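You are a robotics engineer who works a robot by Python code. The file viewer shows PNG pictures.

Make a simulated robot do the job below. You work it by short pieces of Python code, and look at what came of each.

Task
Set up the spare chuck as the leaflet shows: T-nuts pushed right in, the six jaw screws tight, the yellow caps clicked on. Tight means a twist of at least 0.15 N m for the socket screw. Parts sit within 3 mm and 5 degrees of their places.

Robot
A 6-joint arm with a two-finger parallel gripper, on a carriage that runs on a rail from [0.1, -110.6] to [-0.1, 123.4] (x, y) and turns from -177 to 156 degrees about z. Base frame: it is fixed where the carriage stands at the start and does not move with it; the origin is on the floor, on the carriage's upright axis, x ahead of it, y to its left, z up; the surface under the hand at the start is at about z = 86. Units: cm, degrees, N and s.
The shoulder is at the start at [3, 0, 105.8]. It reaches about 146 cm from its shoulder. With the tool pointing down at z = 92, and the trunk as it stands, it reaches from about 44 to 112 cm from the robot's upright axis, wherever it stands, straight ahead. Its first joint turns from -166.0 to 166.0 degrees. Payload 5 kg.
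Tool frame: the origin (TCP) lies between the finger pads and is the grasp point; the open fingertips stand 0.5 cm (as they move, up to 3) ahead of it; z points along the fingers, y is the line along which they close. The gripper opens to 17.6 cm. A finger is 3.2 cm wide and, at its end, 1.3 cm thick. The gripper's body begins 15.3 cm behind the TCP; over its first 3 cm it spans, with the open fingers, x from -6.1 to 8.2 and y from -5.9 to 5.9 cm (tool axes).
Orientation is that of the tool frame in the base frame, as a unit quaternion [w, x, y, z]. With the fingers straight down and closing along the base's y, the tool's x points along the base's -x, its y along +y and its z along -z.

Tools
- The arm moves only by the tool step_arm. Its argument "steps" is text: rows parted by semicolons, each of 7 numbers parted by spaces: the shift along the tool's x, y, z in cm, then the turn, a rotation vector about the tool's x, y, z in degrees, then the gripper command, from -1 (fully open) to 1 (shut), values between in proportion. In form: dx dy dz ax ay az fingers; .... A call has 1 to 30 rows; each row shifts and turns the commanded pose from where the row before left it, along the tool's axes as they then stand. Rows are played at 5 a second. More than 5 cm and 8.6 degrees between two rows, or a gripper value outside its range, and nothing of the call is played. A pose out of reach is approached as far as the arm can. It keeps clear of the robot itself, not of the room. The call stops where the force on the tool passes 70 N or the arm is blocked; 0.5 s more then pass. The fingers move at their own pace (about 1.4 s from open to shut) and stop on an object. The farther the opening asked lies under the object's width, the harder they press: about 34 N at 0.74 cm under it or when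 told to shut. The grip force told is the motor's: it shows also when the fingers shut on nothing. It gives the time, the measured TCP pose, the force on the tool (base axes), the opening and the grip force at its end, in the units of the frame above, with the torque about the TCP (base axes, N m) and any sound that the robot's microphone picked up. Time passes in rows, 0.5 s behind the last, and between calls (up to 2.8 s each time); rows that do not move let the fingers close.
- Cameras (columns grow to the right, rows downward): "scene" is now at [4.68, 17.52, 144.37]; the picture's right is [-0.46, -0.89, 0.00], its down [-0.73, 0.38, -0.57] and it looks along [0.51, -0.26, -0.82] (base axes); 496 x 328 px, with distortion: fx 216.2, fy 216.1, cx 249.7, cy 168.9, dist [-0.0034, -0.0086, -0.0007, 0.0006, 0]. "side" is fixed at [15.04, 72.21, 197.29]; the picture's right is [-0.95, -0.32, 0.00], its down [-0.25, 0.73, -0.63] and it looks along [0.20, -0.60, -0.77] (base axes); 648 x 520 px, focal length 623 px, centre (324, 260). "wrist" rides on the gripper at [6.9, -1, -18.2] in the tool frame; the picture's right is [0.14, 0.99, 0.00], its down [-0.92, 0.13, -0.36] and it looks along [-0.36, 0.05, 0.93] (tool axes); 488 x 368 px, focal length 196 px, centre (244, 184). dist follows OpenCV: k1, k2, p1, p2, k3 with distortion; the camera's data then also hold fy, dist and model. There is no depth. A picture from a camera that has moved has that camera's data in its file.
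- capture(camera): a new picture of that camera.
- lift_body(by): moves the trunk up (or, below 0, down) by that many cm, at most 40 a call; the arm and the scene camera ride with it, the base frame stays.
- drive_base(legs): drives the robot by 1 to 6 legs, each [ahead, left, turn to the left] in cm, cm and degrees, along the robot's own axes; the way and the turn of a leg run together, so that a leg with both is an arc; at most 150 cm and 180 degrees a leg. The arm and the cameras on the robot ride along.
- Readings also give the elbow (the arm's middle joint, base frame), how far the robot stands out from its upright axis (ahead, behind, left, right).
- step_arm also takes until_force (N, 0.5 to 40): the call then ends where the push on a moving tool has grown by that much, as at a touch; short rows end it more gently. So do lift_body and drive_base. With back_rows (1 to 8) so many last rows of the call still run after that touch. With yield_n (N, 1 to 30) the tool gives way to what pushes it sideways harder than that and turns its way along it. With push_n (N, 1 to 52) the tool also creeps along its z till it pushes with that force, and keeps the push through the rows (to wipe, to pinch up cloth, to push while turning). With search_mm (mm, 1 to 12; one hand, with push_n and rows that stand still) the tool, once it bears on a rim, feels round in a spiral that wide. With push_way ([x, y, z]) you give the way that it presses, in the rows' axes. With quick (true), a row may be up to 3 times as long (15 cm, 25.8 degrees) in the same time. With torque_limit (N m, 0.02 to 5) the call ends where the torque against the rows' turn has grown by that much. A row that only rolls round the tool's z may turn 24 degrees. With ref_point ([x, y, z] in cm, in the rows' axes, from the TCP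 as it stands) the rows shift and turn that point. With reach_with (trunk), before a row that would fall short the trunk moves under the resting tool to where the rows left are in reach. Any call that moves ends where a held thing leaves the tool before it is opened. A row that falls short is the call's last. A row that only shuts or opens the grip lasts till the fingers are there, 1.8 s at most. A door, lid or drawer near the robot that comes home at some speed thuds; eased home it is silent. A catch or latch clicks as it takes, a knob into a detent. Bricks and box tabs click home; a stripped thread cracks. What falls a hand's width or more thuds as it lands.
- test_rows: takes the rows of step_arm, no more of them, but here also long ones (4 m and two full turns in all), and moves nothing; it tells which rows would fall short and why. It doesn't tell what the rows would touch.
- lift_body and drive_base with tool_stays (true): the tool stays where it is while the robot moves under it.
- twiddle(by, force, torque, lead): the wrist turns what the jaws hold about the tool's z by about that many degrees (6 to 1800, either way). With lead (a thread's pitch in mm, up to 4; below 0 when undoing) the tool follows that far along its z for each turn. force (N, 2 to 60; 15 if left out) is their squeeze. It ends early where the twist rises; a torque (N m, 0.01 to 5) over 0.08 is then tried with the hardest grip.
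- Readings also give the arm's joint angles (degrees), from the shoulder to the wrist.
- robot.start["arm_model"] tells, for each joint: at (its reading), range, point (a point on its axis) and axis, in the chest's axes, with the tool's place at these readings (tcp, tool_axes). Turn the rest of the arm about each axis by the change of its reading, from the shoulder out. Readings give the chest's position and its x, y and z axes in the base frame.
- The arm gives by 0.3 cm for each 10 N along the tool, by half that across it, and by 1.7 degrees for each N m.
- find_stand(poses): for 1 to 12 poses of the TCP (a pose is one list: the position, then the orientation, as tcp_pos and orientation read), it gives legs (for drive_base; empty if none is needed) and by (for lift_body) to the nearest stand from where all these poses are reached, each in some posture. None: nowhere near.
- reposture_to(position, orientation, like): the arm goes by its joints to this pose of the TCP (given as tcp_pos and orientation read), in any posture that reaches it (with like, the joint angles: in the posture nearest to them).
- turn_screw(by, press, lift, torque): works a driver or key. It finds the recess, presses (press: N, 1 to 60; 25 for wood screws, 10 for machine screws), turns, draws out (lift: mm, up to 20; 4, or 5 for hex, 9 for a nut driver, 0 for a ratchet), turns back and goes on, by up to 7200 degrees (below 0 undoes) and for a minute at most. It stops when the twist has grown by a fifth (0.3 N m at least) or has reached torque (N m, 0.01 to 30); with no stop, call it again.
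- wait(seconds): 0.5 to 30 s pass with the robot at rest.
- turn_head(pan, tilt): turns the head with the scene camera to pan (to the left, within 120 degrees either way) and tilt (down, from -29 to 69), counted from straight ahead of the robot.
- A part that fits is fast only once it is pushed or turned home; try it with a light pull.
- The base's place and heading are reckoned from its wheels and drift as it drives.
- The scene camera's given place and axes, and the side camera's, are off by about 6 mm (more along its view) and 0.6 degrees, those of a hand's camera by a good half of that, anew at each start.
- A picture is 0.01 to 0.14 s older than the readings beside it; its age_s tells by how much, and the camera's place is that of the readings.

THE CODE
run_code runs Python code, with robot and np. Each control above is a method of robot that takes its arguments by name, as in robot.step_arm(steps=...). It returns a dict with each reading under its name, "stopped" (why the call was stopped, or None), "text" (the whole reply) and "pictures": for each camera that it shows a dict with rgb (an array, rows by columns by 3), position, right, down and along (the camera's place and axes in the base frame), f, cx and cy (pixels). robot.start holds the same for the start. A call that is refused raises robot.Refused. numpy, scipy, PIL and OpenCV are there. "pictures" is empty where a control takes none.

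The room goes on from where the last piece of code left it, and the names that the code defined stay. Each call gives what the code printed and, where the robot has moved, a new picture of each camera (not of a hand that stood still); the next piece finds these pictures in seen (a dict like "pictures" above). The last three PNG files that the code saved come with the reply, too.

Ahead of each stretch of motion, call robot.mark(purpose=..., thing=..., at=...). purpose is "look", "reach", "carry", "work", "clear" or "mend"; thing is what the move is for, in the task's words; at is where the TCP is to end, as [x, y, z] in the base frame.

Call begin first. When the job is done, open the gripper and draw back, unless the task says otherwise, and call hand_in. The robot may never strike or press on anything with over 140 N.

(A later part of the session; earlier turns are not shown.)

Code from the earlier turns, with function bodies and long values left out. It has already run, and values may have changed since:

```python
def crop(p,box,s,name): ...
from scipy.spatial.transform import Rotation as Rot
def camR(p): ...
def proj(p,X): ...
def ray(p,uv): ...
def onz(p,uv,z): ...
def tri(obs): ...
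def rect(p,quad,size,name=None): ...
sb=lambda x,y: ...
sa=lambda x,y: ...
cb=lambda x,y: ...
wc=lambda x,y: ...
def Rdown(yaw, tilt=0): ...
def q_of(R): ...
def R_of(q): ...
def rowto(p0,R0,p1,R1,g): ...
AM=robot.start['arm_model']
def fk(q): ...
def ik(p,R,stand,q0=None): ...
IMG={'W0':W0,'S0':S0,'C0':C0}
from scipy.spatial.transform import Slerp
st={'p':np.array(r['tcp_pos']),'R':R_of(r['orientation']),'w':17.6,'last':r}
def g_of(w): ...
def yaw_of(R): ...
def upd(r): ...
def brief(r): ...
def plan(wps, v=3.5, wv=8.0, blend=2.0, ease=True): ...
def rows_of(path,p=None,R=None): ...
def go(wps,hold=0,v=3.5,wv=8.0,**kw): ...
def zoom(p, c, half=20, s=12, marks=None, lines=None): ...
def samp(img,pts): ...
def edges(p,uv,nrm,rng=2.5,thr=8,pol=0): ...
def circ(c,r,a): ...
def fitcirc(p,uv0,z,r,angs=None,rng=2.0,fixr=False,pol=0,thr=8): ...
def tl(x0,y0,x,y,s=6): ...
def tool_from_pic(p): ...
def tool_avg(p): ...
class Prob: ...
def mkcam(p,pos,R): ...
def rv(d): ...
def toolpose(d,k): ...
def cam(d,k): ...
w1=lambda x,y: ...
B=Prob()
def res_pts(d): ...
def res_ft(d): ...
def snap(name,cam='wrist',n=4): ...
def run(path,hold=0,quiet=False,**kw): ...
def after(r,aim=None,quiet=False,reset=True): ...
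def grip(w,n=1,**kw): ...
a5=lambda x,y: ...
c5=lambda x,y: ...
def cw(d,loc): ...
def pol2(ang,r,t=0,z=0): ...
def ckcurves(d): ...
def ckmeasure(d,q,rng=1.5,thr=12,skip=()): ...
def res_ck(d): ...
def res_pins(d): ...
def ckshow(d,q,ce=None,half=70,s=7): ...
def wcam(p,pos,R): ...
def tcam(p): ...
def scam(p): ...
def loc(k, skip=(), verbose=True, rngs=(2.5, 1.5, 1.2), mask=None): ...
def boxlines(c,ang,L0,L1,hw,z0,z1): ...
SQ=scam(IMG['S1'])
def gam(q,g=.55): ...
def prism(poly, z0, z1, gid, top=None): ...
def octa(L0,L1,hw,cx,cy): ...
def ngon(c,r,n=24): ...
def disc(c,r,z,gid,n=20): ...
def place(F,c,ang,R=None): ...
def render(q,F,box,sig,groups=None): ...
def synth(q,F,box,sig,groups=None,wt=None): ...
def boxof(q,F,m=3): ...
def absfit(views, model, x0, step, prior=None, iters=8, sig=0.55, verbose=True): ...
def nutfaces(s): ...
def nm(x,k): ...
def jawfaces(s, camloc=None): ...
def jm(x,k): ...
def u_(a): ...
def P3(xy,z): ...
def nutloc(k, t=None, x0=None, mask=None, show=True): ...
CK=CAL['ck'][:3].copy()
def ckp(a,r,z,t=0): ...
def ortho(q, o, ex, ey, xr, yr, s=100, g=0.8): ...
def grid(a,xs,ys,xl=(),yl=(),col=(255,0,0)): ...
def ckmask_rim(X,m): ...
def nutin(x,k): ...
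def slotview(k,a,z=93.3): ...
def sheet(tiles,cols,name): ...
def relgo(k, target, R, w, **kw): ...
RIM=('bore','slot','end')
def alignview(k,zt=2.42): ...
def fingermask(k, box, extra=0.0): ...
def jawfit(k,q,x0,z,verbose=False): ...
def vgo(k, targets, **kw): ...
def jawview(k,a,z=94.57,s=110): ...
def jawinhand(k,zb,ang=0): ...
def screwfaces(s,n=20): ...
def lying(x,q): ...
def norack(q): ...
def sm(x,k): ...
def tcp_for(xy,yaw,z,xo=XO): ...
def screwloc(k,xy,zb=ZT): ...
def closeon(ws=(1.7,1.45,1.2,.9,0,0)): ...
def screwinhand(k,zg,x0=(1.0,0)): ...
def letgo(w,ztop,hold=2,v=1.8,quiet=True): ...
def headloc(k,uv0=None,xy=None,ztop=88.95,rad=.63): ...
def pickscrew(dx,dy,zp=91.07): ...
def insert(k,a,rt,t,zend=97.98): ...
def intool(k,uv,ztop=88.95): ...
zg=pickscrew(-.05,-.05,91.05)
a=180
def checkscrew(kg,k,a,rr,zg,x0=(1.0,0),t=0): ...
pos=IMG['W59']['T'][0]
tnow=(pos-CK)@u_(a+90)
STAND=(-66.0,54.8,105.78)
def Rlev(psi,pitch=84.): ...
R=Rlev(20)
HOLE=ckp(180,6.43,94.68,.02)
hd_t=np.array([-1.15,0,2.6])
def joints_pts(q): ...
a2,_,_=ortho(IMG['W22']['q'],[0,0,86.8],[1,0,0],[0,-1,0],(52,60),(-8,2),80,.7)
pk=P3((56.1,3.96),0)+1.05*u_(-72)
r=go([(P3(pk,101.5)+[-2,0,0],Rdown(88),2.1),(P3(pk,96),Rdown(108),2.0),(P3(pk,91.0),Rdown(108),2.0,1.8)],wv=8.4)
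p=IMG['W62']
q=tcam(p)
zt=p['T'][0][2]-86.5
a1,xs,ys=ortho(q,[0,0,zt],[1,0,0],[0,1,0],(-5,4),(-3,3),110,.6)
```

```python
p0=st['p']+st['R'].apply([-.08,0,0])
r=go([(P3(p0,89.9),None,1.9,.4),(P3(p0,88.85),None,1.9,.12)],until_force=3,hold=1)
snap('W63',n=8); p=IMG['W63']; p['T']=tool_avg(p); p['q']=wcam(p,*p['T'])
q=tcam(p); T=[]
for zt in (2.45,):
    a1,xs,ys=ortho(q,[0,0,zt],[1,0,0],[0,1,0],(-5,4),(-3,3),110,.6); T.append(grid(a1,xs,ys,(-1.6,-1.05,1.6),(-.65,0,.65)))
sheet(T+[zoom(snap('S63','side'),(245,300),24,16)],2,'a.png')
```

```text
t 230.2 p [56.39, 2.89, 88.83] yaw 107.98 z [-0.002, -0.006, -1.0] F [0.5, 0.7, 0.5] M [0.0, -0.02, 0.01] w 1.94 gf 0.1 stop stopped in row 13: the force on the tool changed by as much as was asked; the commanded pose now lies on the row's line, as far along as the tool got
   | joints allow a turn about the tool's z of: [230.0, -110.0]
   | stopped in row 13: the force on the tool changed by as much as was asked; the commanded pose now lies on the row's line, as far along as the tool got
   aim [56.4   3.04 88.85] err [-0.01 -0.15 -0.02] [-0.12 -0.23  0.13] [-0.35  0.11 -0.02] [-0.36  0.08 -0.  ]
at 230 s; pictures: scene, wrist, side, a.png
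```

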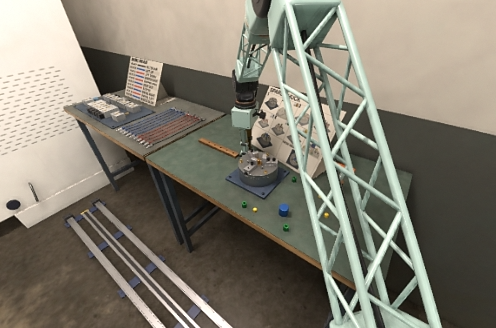

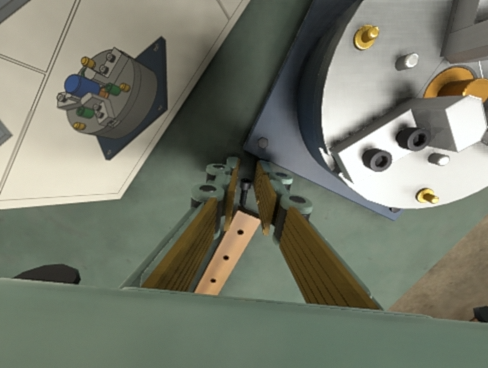

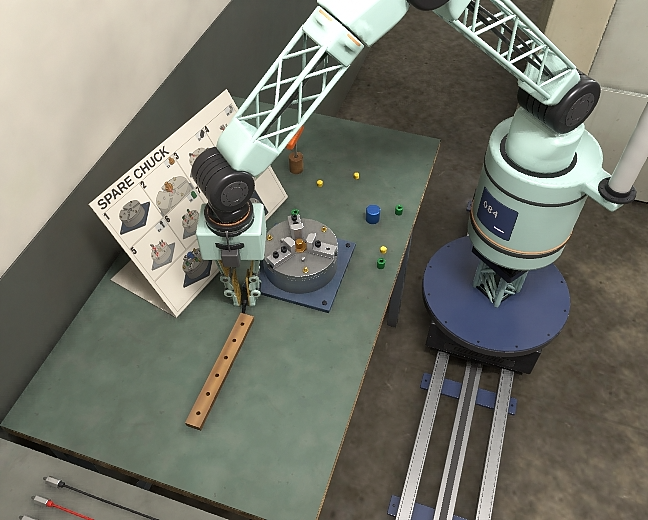

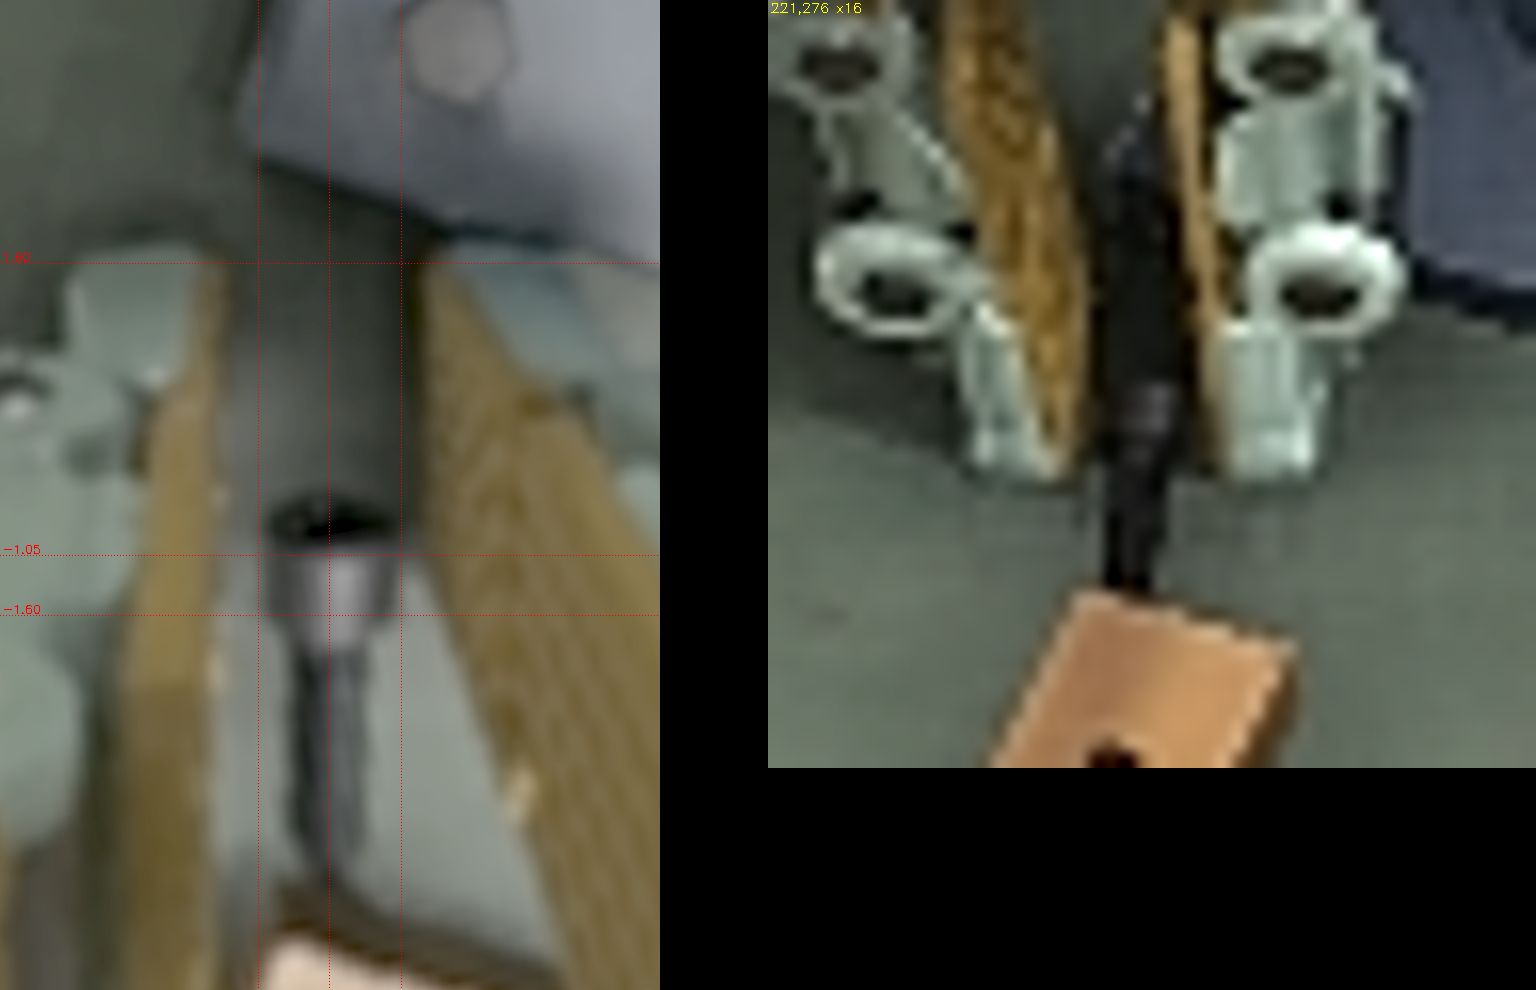

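```python
st['p']=np.array([56.38,2.9,88.9]); st['R']=Rdown(108)
r=run([(P3(st['p'],88.96),Rdown(108),w) for w in (1.7,1.45,1.2,.9,0,0)])
snap('W64',n=8)
robot.mark(purpose='carry',thing='jaw screw',at=[39.3,-9.57,97.0])
r=go([(P3(st['p'],91),None,None,.8),(P3(st['p'],97),None,None,2.5)])
snap('W65',n=8); snap('S65','side')
hd_t=np.array([-1.15,0,2.45]); PIT=84.
tip_t=hd_t+2.85*np.array([-np.cos(np.radians(90-PIT)),0,np.sin(np.radians(90-PIT))])
R1=Rlev(0,PIT); p_in=HOLE-R1.apply(tip_t); print('TCP with tip at the jaw top',p_in)
sl=Slerp([0,1],Rot.concatenate([Rdown(108),R1]))
WP=[((55,2,103),sl(.08),None),((48,-3,106),sl(.5),None),(p_in+[0,0,6.5],R1,None),(p_in+[0,0,1.0],R1,None,1.5)]
path=plan(WP); print(len(path)); print(robot.test_rows(steps='; '.join(rows_of(path)))['text'])
T=[]
for k in ('W64','W65'):
    a1,xs,ys=ortho(tcam(IMG[k]),[0,0,2.5],[1,0,0],[0,1,0],(-5,2),(-2,2),110,.6); T.append(grid(a1,xs,ys,(-1.6,-.75,-3.95),(-.65,0,.65)))
sheet(T+[zoom(IMG['S65'],proj(SQ,st['p']-[0,0,2])[0],24,16)],3,'a.png')
```

```text
t 232.2 p [56.35, 2.93, 88.83] yaw 107.98 z [-0.002, -0.006, -1.0] F [0.3, 0.3, -0.9] M [0.0, -0.02, 0.0] w 1.28 gf 32.7 stop None
   | mean force: [0.13, -0.01, 0.02]
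   | joints allow a turn about the tool's z of: [230.0, -110.0]
   aim [56.38  2.9  88.96] err [-0.03  0.03 -0.13] [-0.14 -0.05  0.02] [-0.35  0.11 -0.02] [-0.37  0.06 -0.01]
t 233.9 p [56.19, 2.99, 96.79] yaw 107.98 z [-0.002, -0.006, -1.0] F [-1.0, 0.0, 0.7] M [-0.03, 0.03, -0.01] w 1.28 gf 32.7 stop None
   | joints allow a turn about the tool's z of: [230.0, -110.0]
   aim [56.38  2.9  97.  ] err [-0.19  0.09 -0.21] [-0.08  0.14 -0.14] [-0.35  0.11 -0.02] [-0.37  0.12 -0.1 ]
TCP with tip at the jaw top [39.363 -9.567 98.93 ]
20
every row is in reach
at 234 s; pictures: scene, wrist, side, a.png
```

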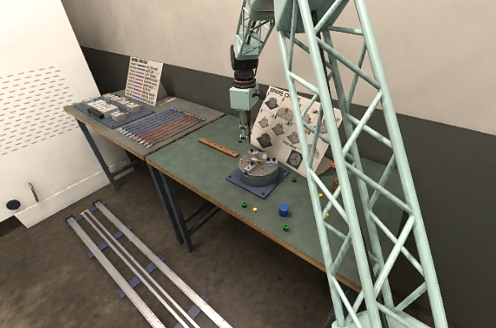

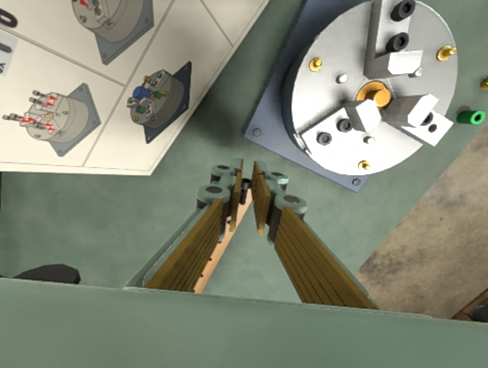

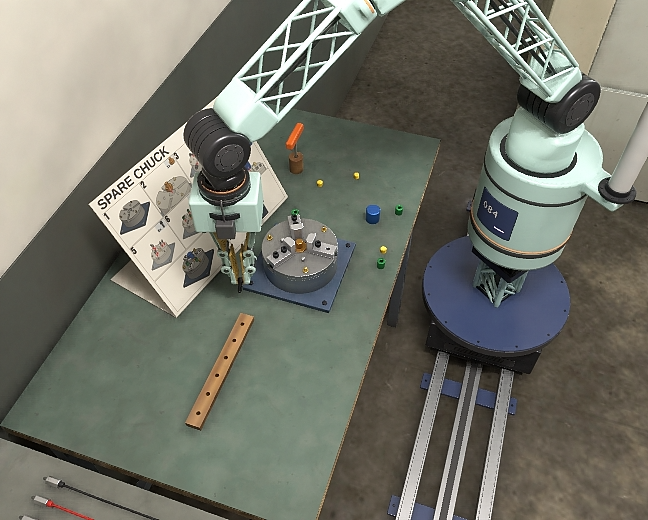

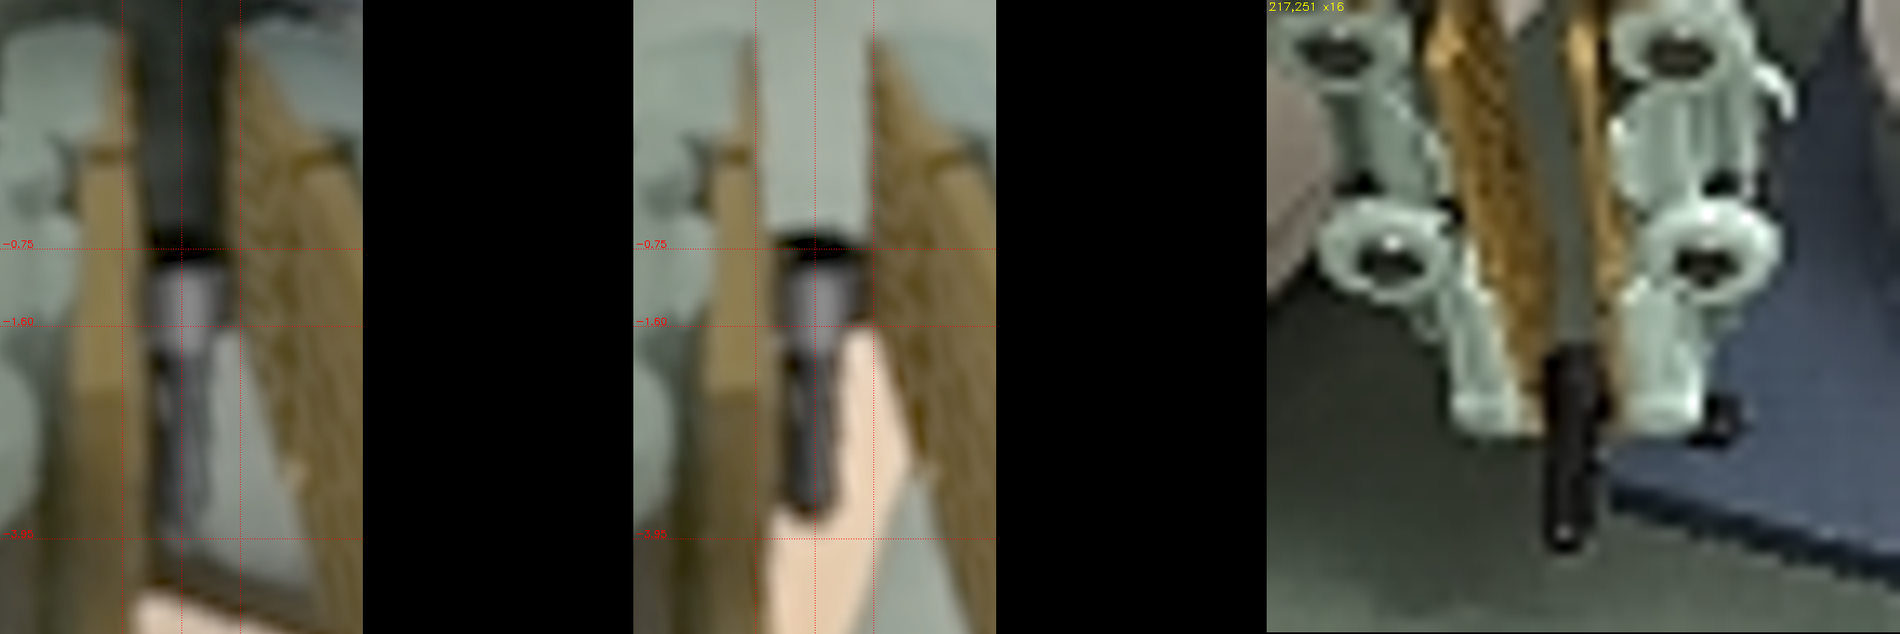

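```python
st['p']=(st['p']+st['mp'])/2
r=go(WP,wv=7)
snap('W66',n=8); snap('S66','side',n=8); snap('C66','scene',n=8)
p=IMG['W66']; p['T']=tool_avg(p); p['q']=wcam(p,*p['T']); pos,R=p['T']
print('tip',pos+R.apply(tip_t),'hole',HOLE)
sheet([zoom(gam(p,.8),(246,200),45,10),zoom(IMG['S66'],proj(SQ,HOLE+[0,0,1.5])[0],24,19)],2,'a.png')
```

```text
t 238.7 p [39.28, -9.46, 99.91] yaw -177.61 z [0.995, 0.001, -0.103] F [-0.3, 0.2, -0.6] M [-0.02, -0.06, -0.01] w 1.26 gf 32.1 stop None
   | joints allow a turn about the tool's z of: [170.0, -170.0]
   aim [39.36 -9.57 99.93] err [-0.08  0.11 -0.02] [-0.01  0.02  0.14] [-0.24 -0.09  0.09] [-0.25 -0.16  0.02]
tip [41.643 -9.522 95.745] hole [41.68  -9.567 94.68 ]
at 239 s; pictures: scene, wrist, side, a.png
```

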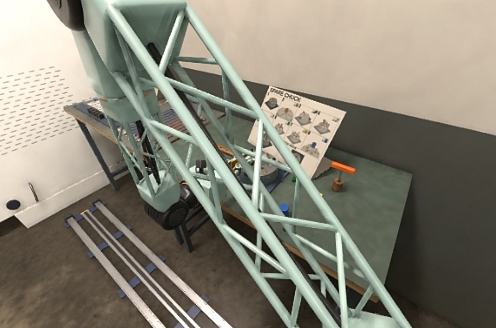

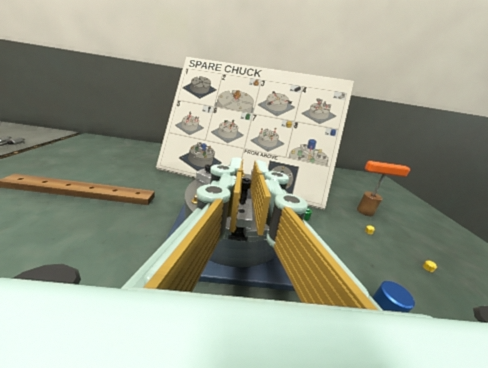

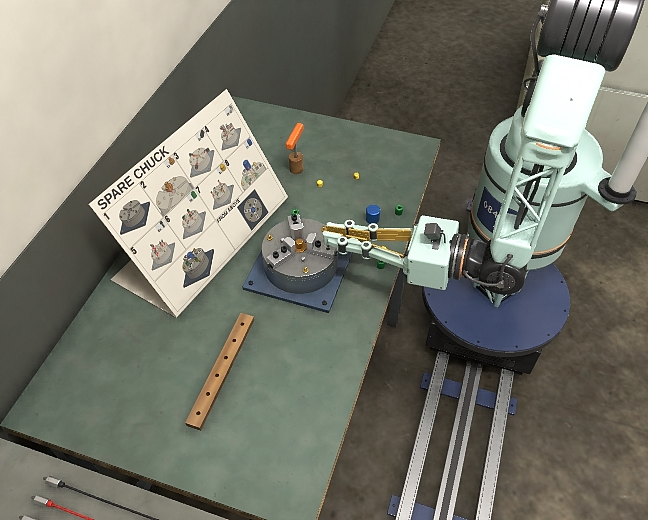

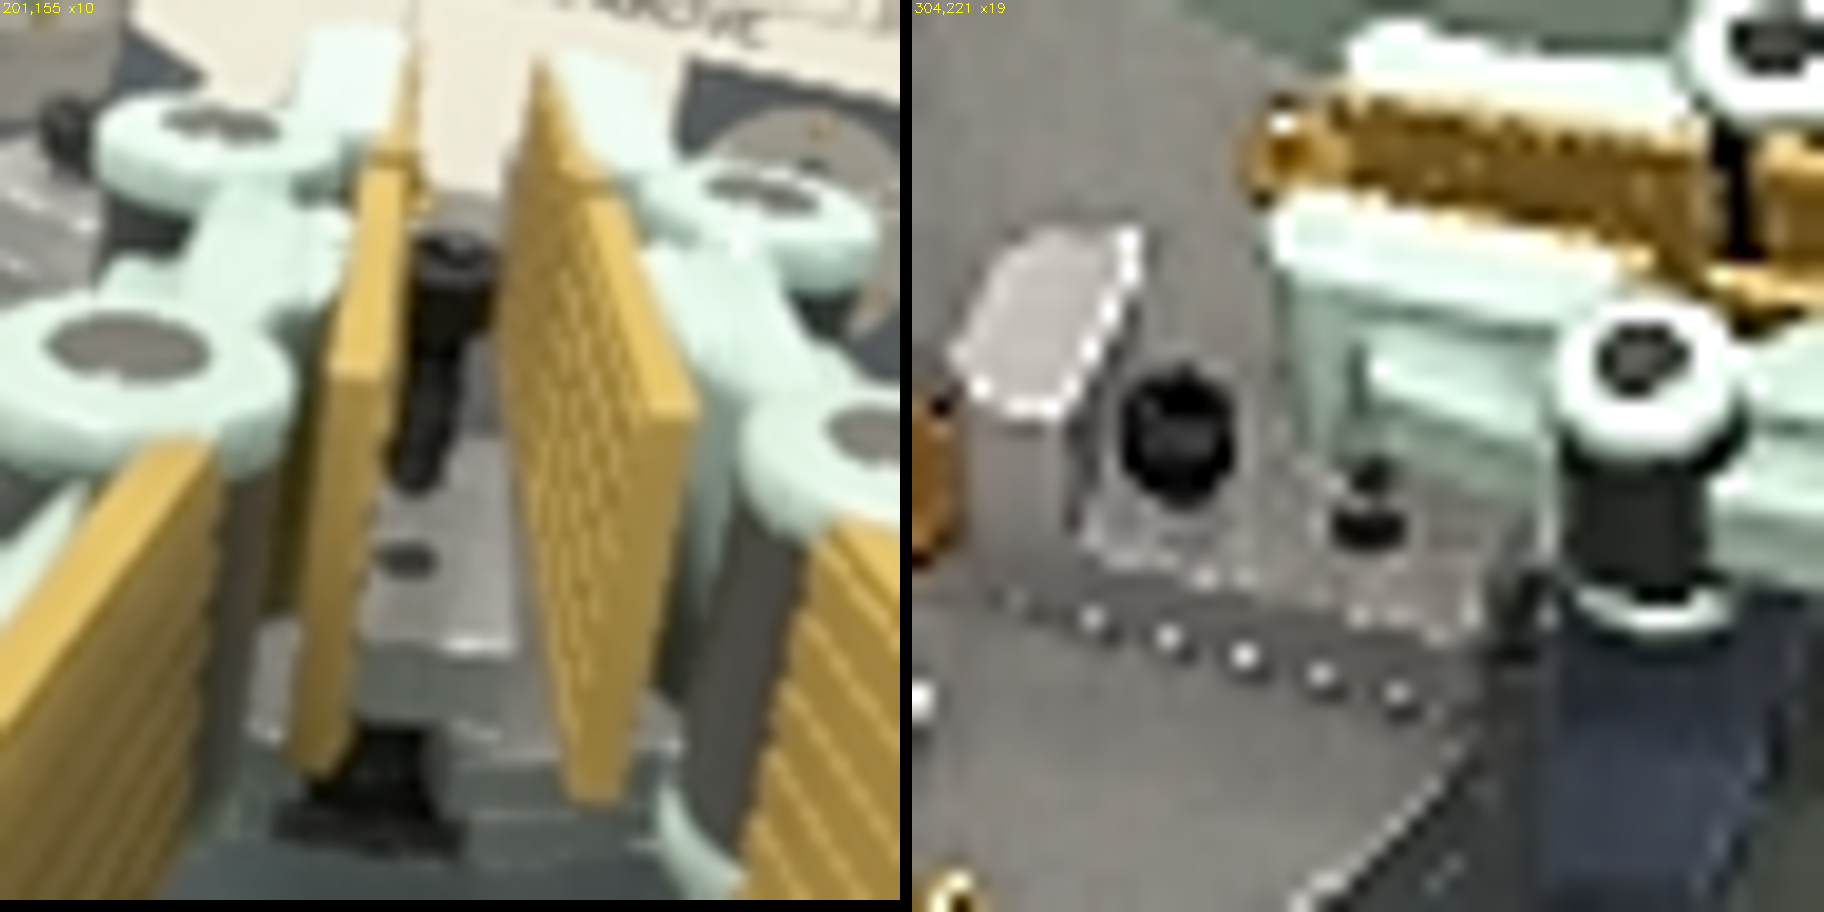

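```python
qw=IMG['W66']['q']; qs_=scam(IMG['S66'])
hw_=onz(qw,(241.8,211.0),94.68); hs_=onz(qs_,(328.0,248.8),94.68); print('hole by wrist',hw_,'by side',hs_)
A=np.arange(0,361,10.)
def ov(q,h,c,half,s):
    L=[proj(q,circ(h,.42,A)),proj(q,circ(h+[0,0,1.05],.32,A)),proj(q,circ(h+[0,0,4.25],.65,A)),proj(q,[h,h+[0,0,4.3]])]
    return zoom(gam(q,.6),c,half,s,None,L)
sheet([ov(qw,hw_,(243,197),22,20),ov(qs_,hs_,(328,245),11,40)],2,'a.png')
print(tri([(qw,(242.4,203.3)),(qs_,(328.3,246.0))]),tri([(qw,(241.8,211.0)),(qs_,(328.0,248.8))]))
```

```text
hole by wrist [41.959 -9.592 94.68 ] by side [41.744 -9.643 94.68 ]
(array([41.627, -9.45 , 95.955]), [[-0.4, 0.3], [-0.0, -0.3]]) (array([41.721, -9.559, 94.822]), [[-0.2, 0.1], [-0.0, -0.1]])
at 239 s; pictures: a.png
```

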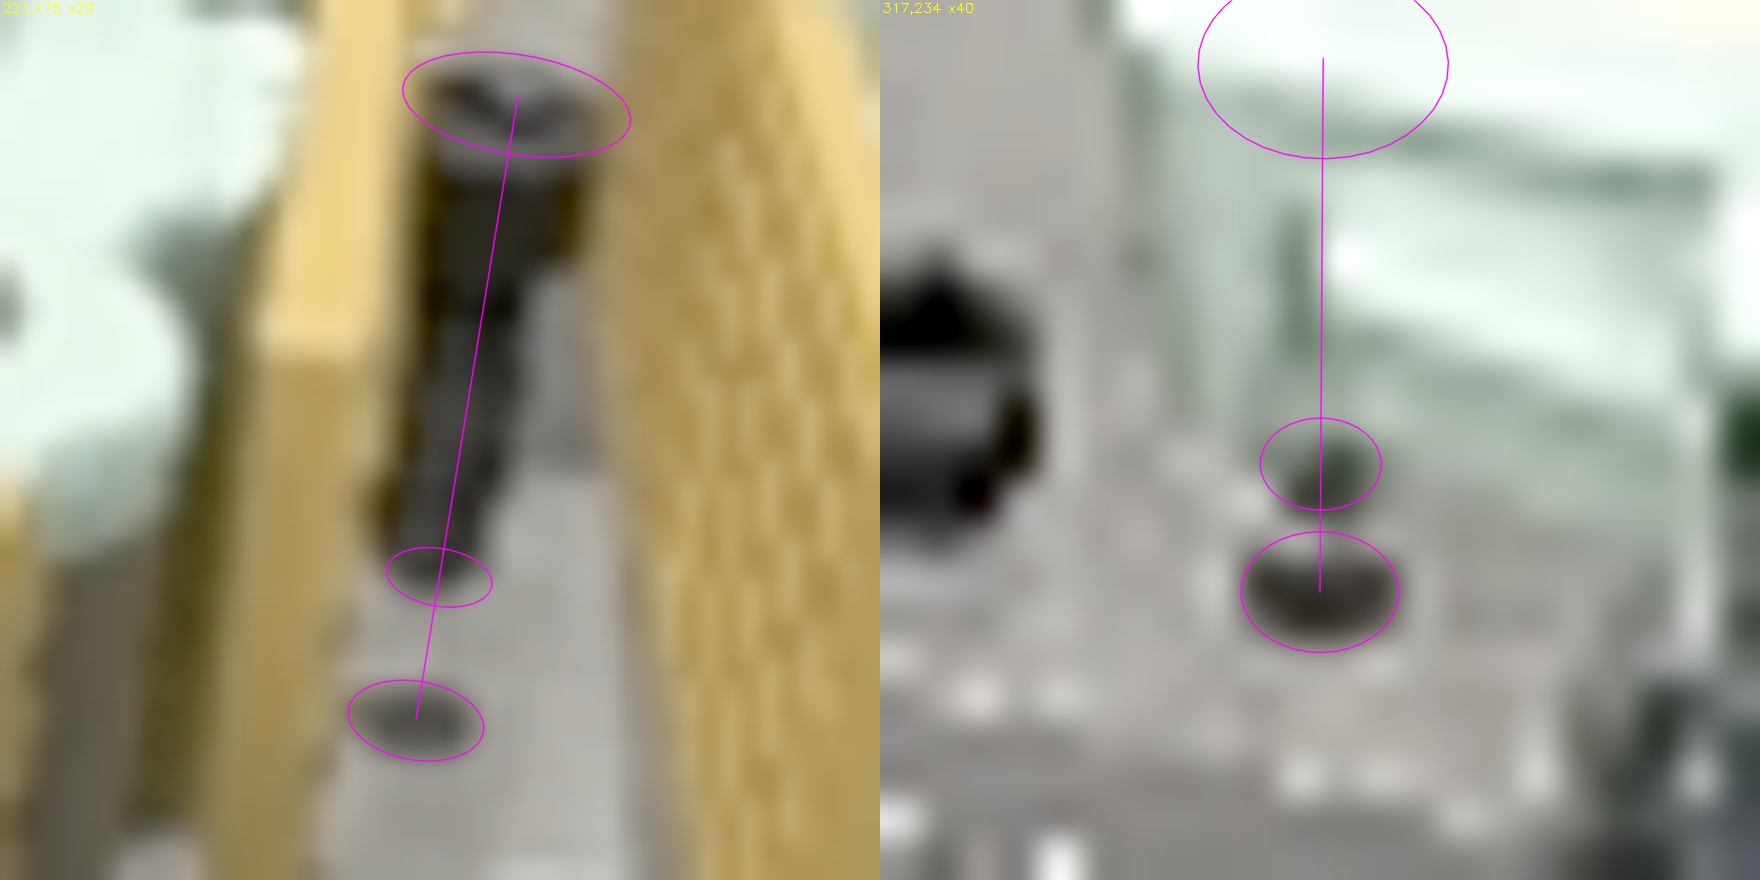

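```python
p0=st['p']+[.06,-.08,-.8]
r=go([(p0,None,None)],v=.25,hold=1)
snap('W67',n=8); snap('S67','side',n=8)
p=IMG['W67']; p['T']=tool_avg(p); qw=p['q']=wcam(p,*p['T']); qs_=scam(IMG['S67'])
sheet([zoom(gam(qw,.6),(243,197),22,20),zoom(gam(qs_,.6),(328,245),11,40,None,[proj(qs_,circ(hs_,.42,A))])],2,'a.png')
```

```text
t 240.1 p [39.45, -9.5, 99.23] yaw -177.72 z [0.995, -0.002, -0.105] F [-0.4, -0.1, -0.4] M [0.0, -0.01, 0.02] w 1.26 gf 32.6 stop None
   | joints allow a turn about the tool's z of: [170.0, -170.0]
   aim [39.42 -9.65 99.13] err [0.03 0.15 0.1 ] [0.04 0.1  0.02] [-0.25  0.   -0.07] [-0.21 -0.    0.1 ]
at 240 s; pictures: scene, wrist, side, a.png
```

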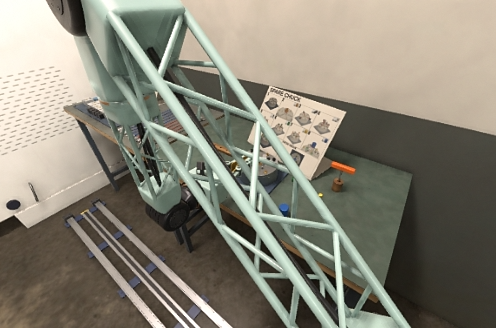

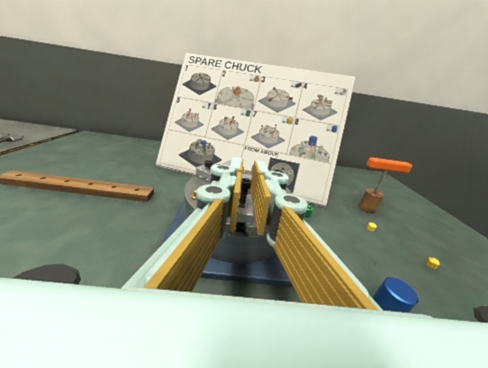

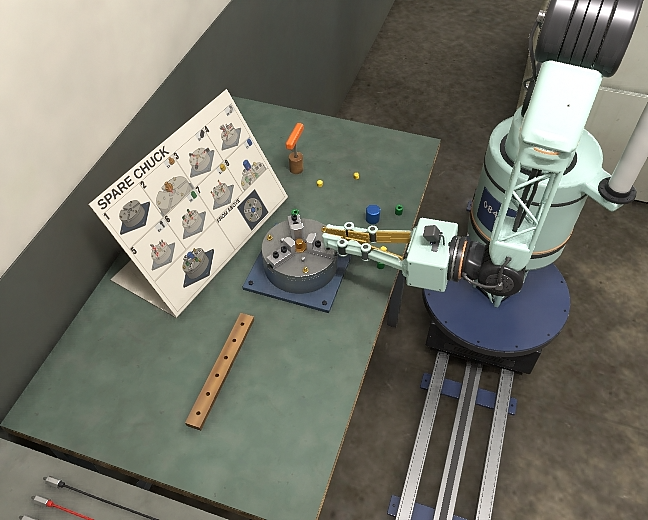

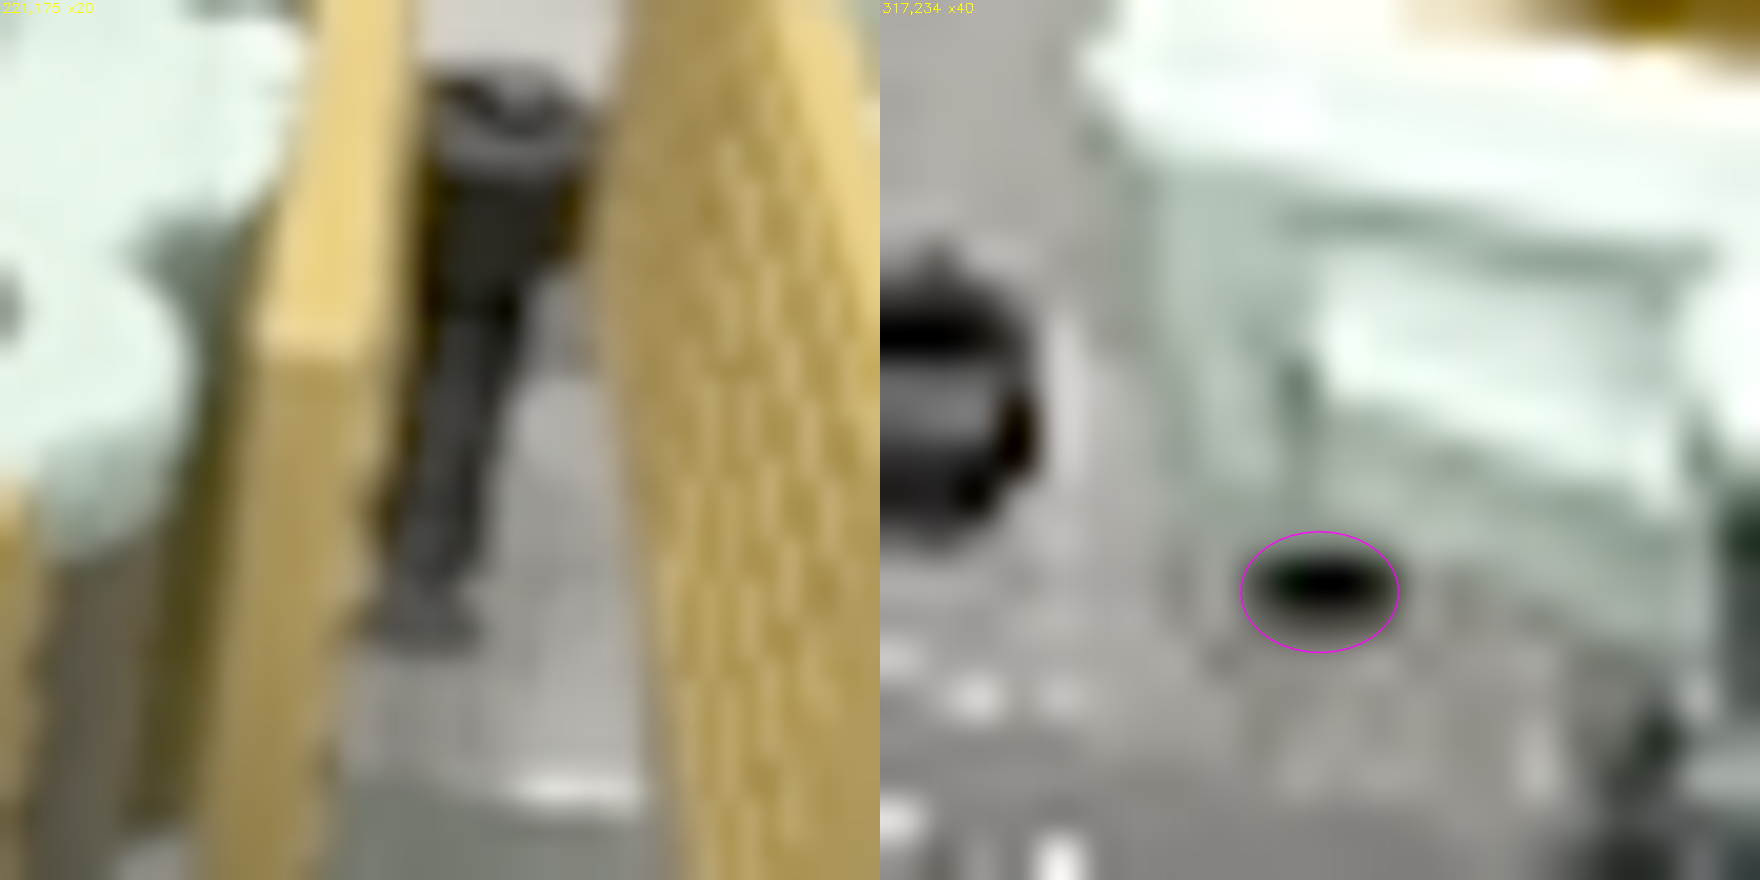

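```python
p0=st['p'].copy()
r=go([(p0-[0,0,2.25],None,None)],v=.16,until_force=4,hold=1)
snap('W68',n=8); snap('S68','side',n=8)
p=IMG['W68']; p['T']=tool_avg(p); qw=p['q']=wcam(p,*p['T']); qs_=scam(IMG['S68'])
sheet([zoom(gam(qw,.6),(243,197),22,20),zoom(gam(qs_,.8),(328,245),22,20)],2,'a.png')
```

```text
t 243.9 p [39.5, -9.57, 97.04] yaw -177.69 z [0.995, -0.002, -0.103] F [0.9, -0.7, 0.8] M [0.02, 0.01, 0.02] w 1.26 gf 32.7 stop None
   | joints allow a turn about the tool's z of: [170.0, -170.0]
   aim [39.42 -9.65 96.88] err [0.08 0.08 0.16] [0.06 0.02 0.15] [-0.25 -0.09 -0.07] [-0.22 -0.03 -0.02]
at 244 s; pictures: scene, wrist, side, a.png
```

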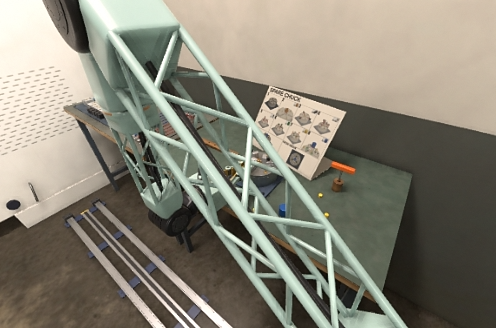

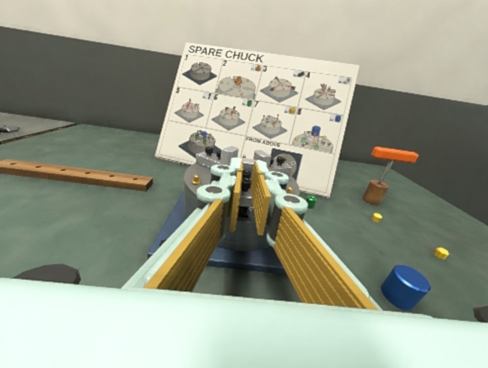

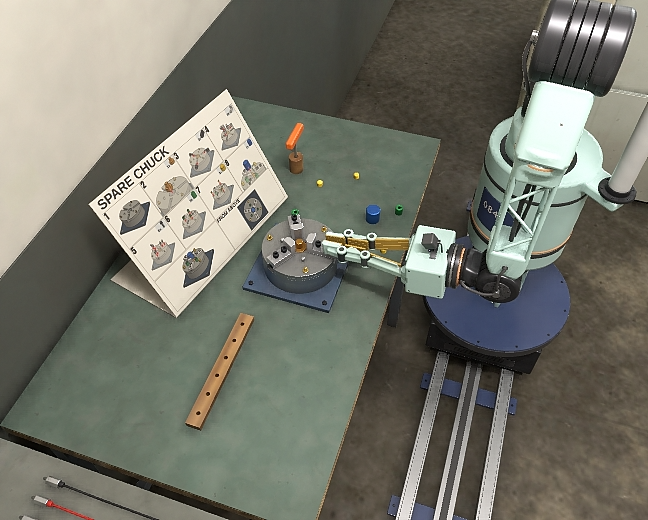

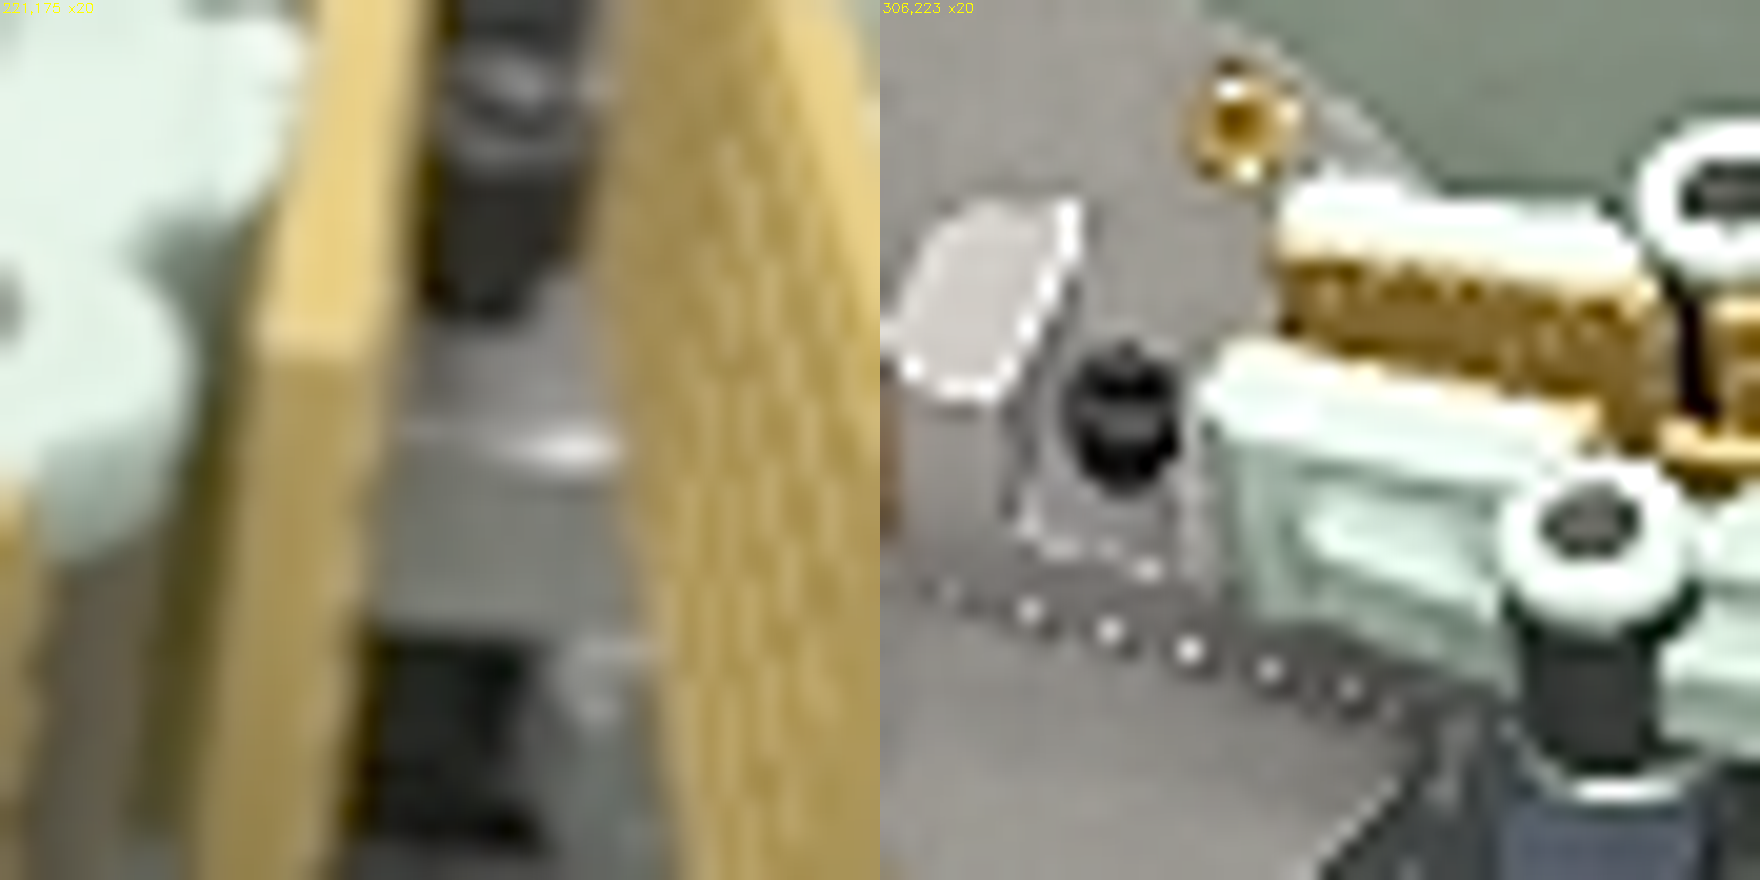

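```python
d=dict(B.v)
QK={'W1':cam(d,'W1'),'W2':cam(d,'W2'),'W3':cam(d,'W3'),'W66':IMG['W66']['q'],'W68':IMG['W68']['q'],'W59':IMG['W59']['q'],'S':SQ}
T=[zoom(QK[k],proj(QK[k],[60.07,-39.55,93.5])[0],h,s) for k,h,s in (('W68',36,8),('W1',36,8),('W2',36,8),('W3',48,6),('S',32,9),('W59',48,6))]
sheet(T,3,'a.png')
a1,xs,ys=ortho(QK['W68'],[60.07,0,0],[0,0,1],[0,-1,0],(85,100),(33,46),70,.8)
a2,_,_=ortho(QK['W66'],[60.07,0,0],[0,0,1],[0,-1,0],(85,100),(33,46),70,.8)
sheet([grid(t,xs,ys,(86,90.4,96,97,98),(35,39.55,44)) for t in (a1,a2)],2,'b.png')
```

```text
at 244 s; pictures: a.png, b.png
```

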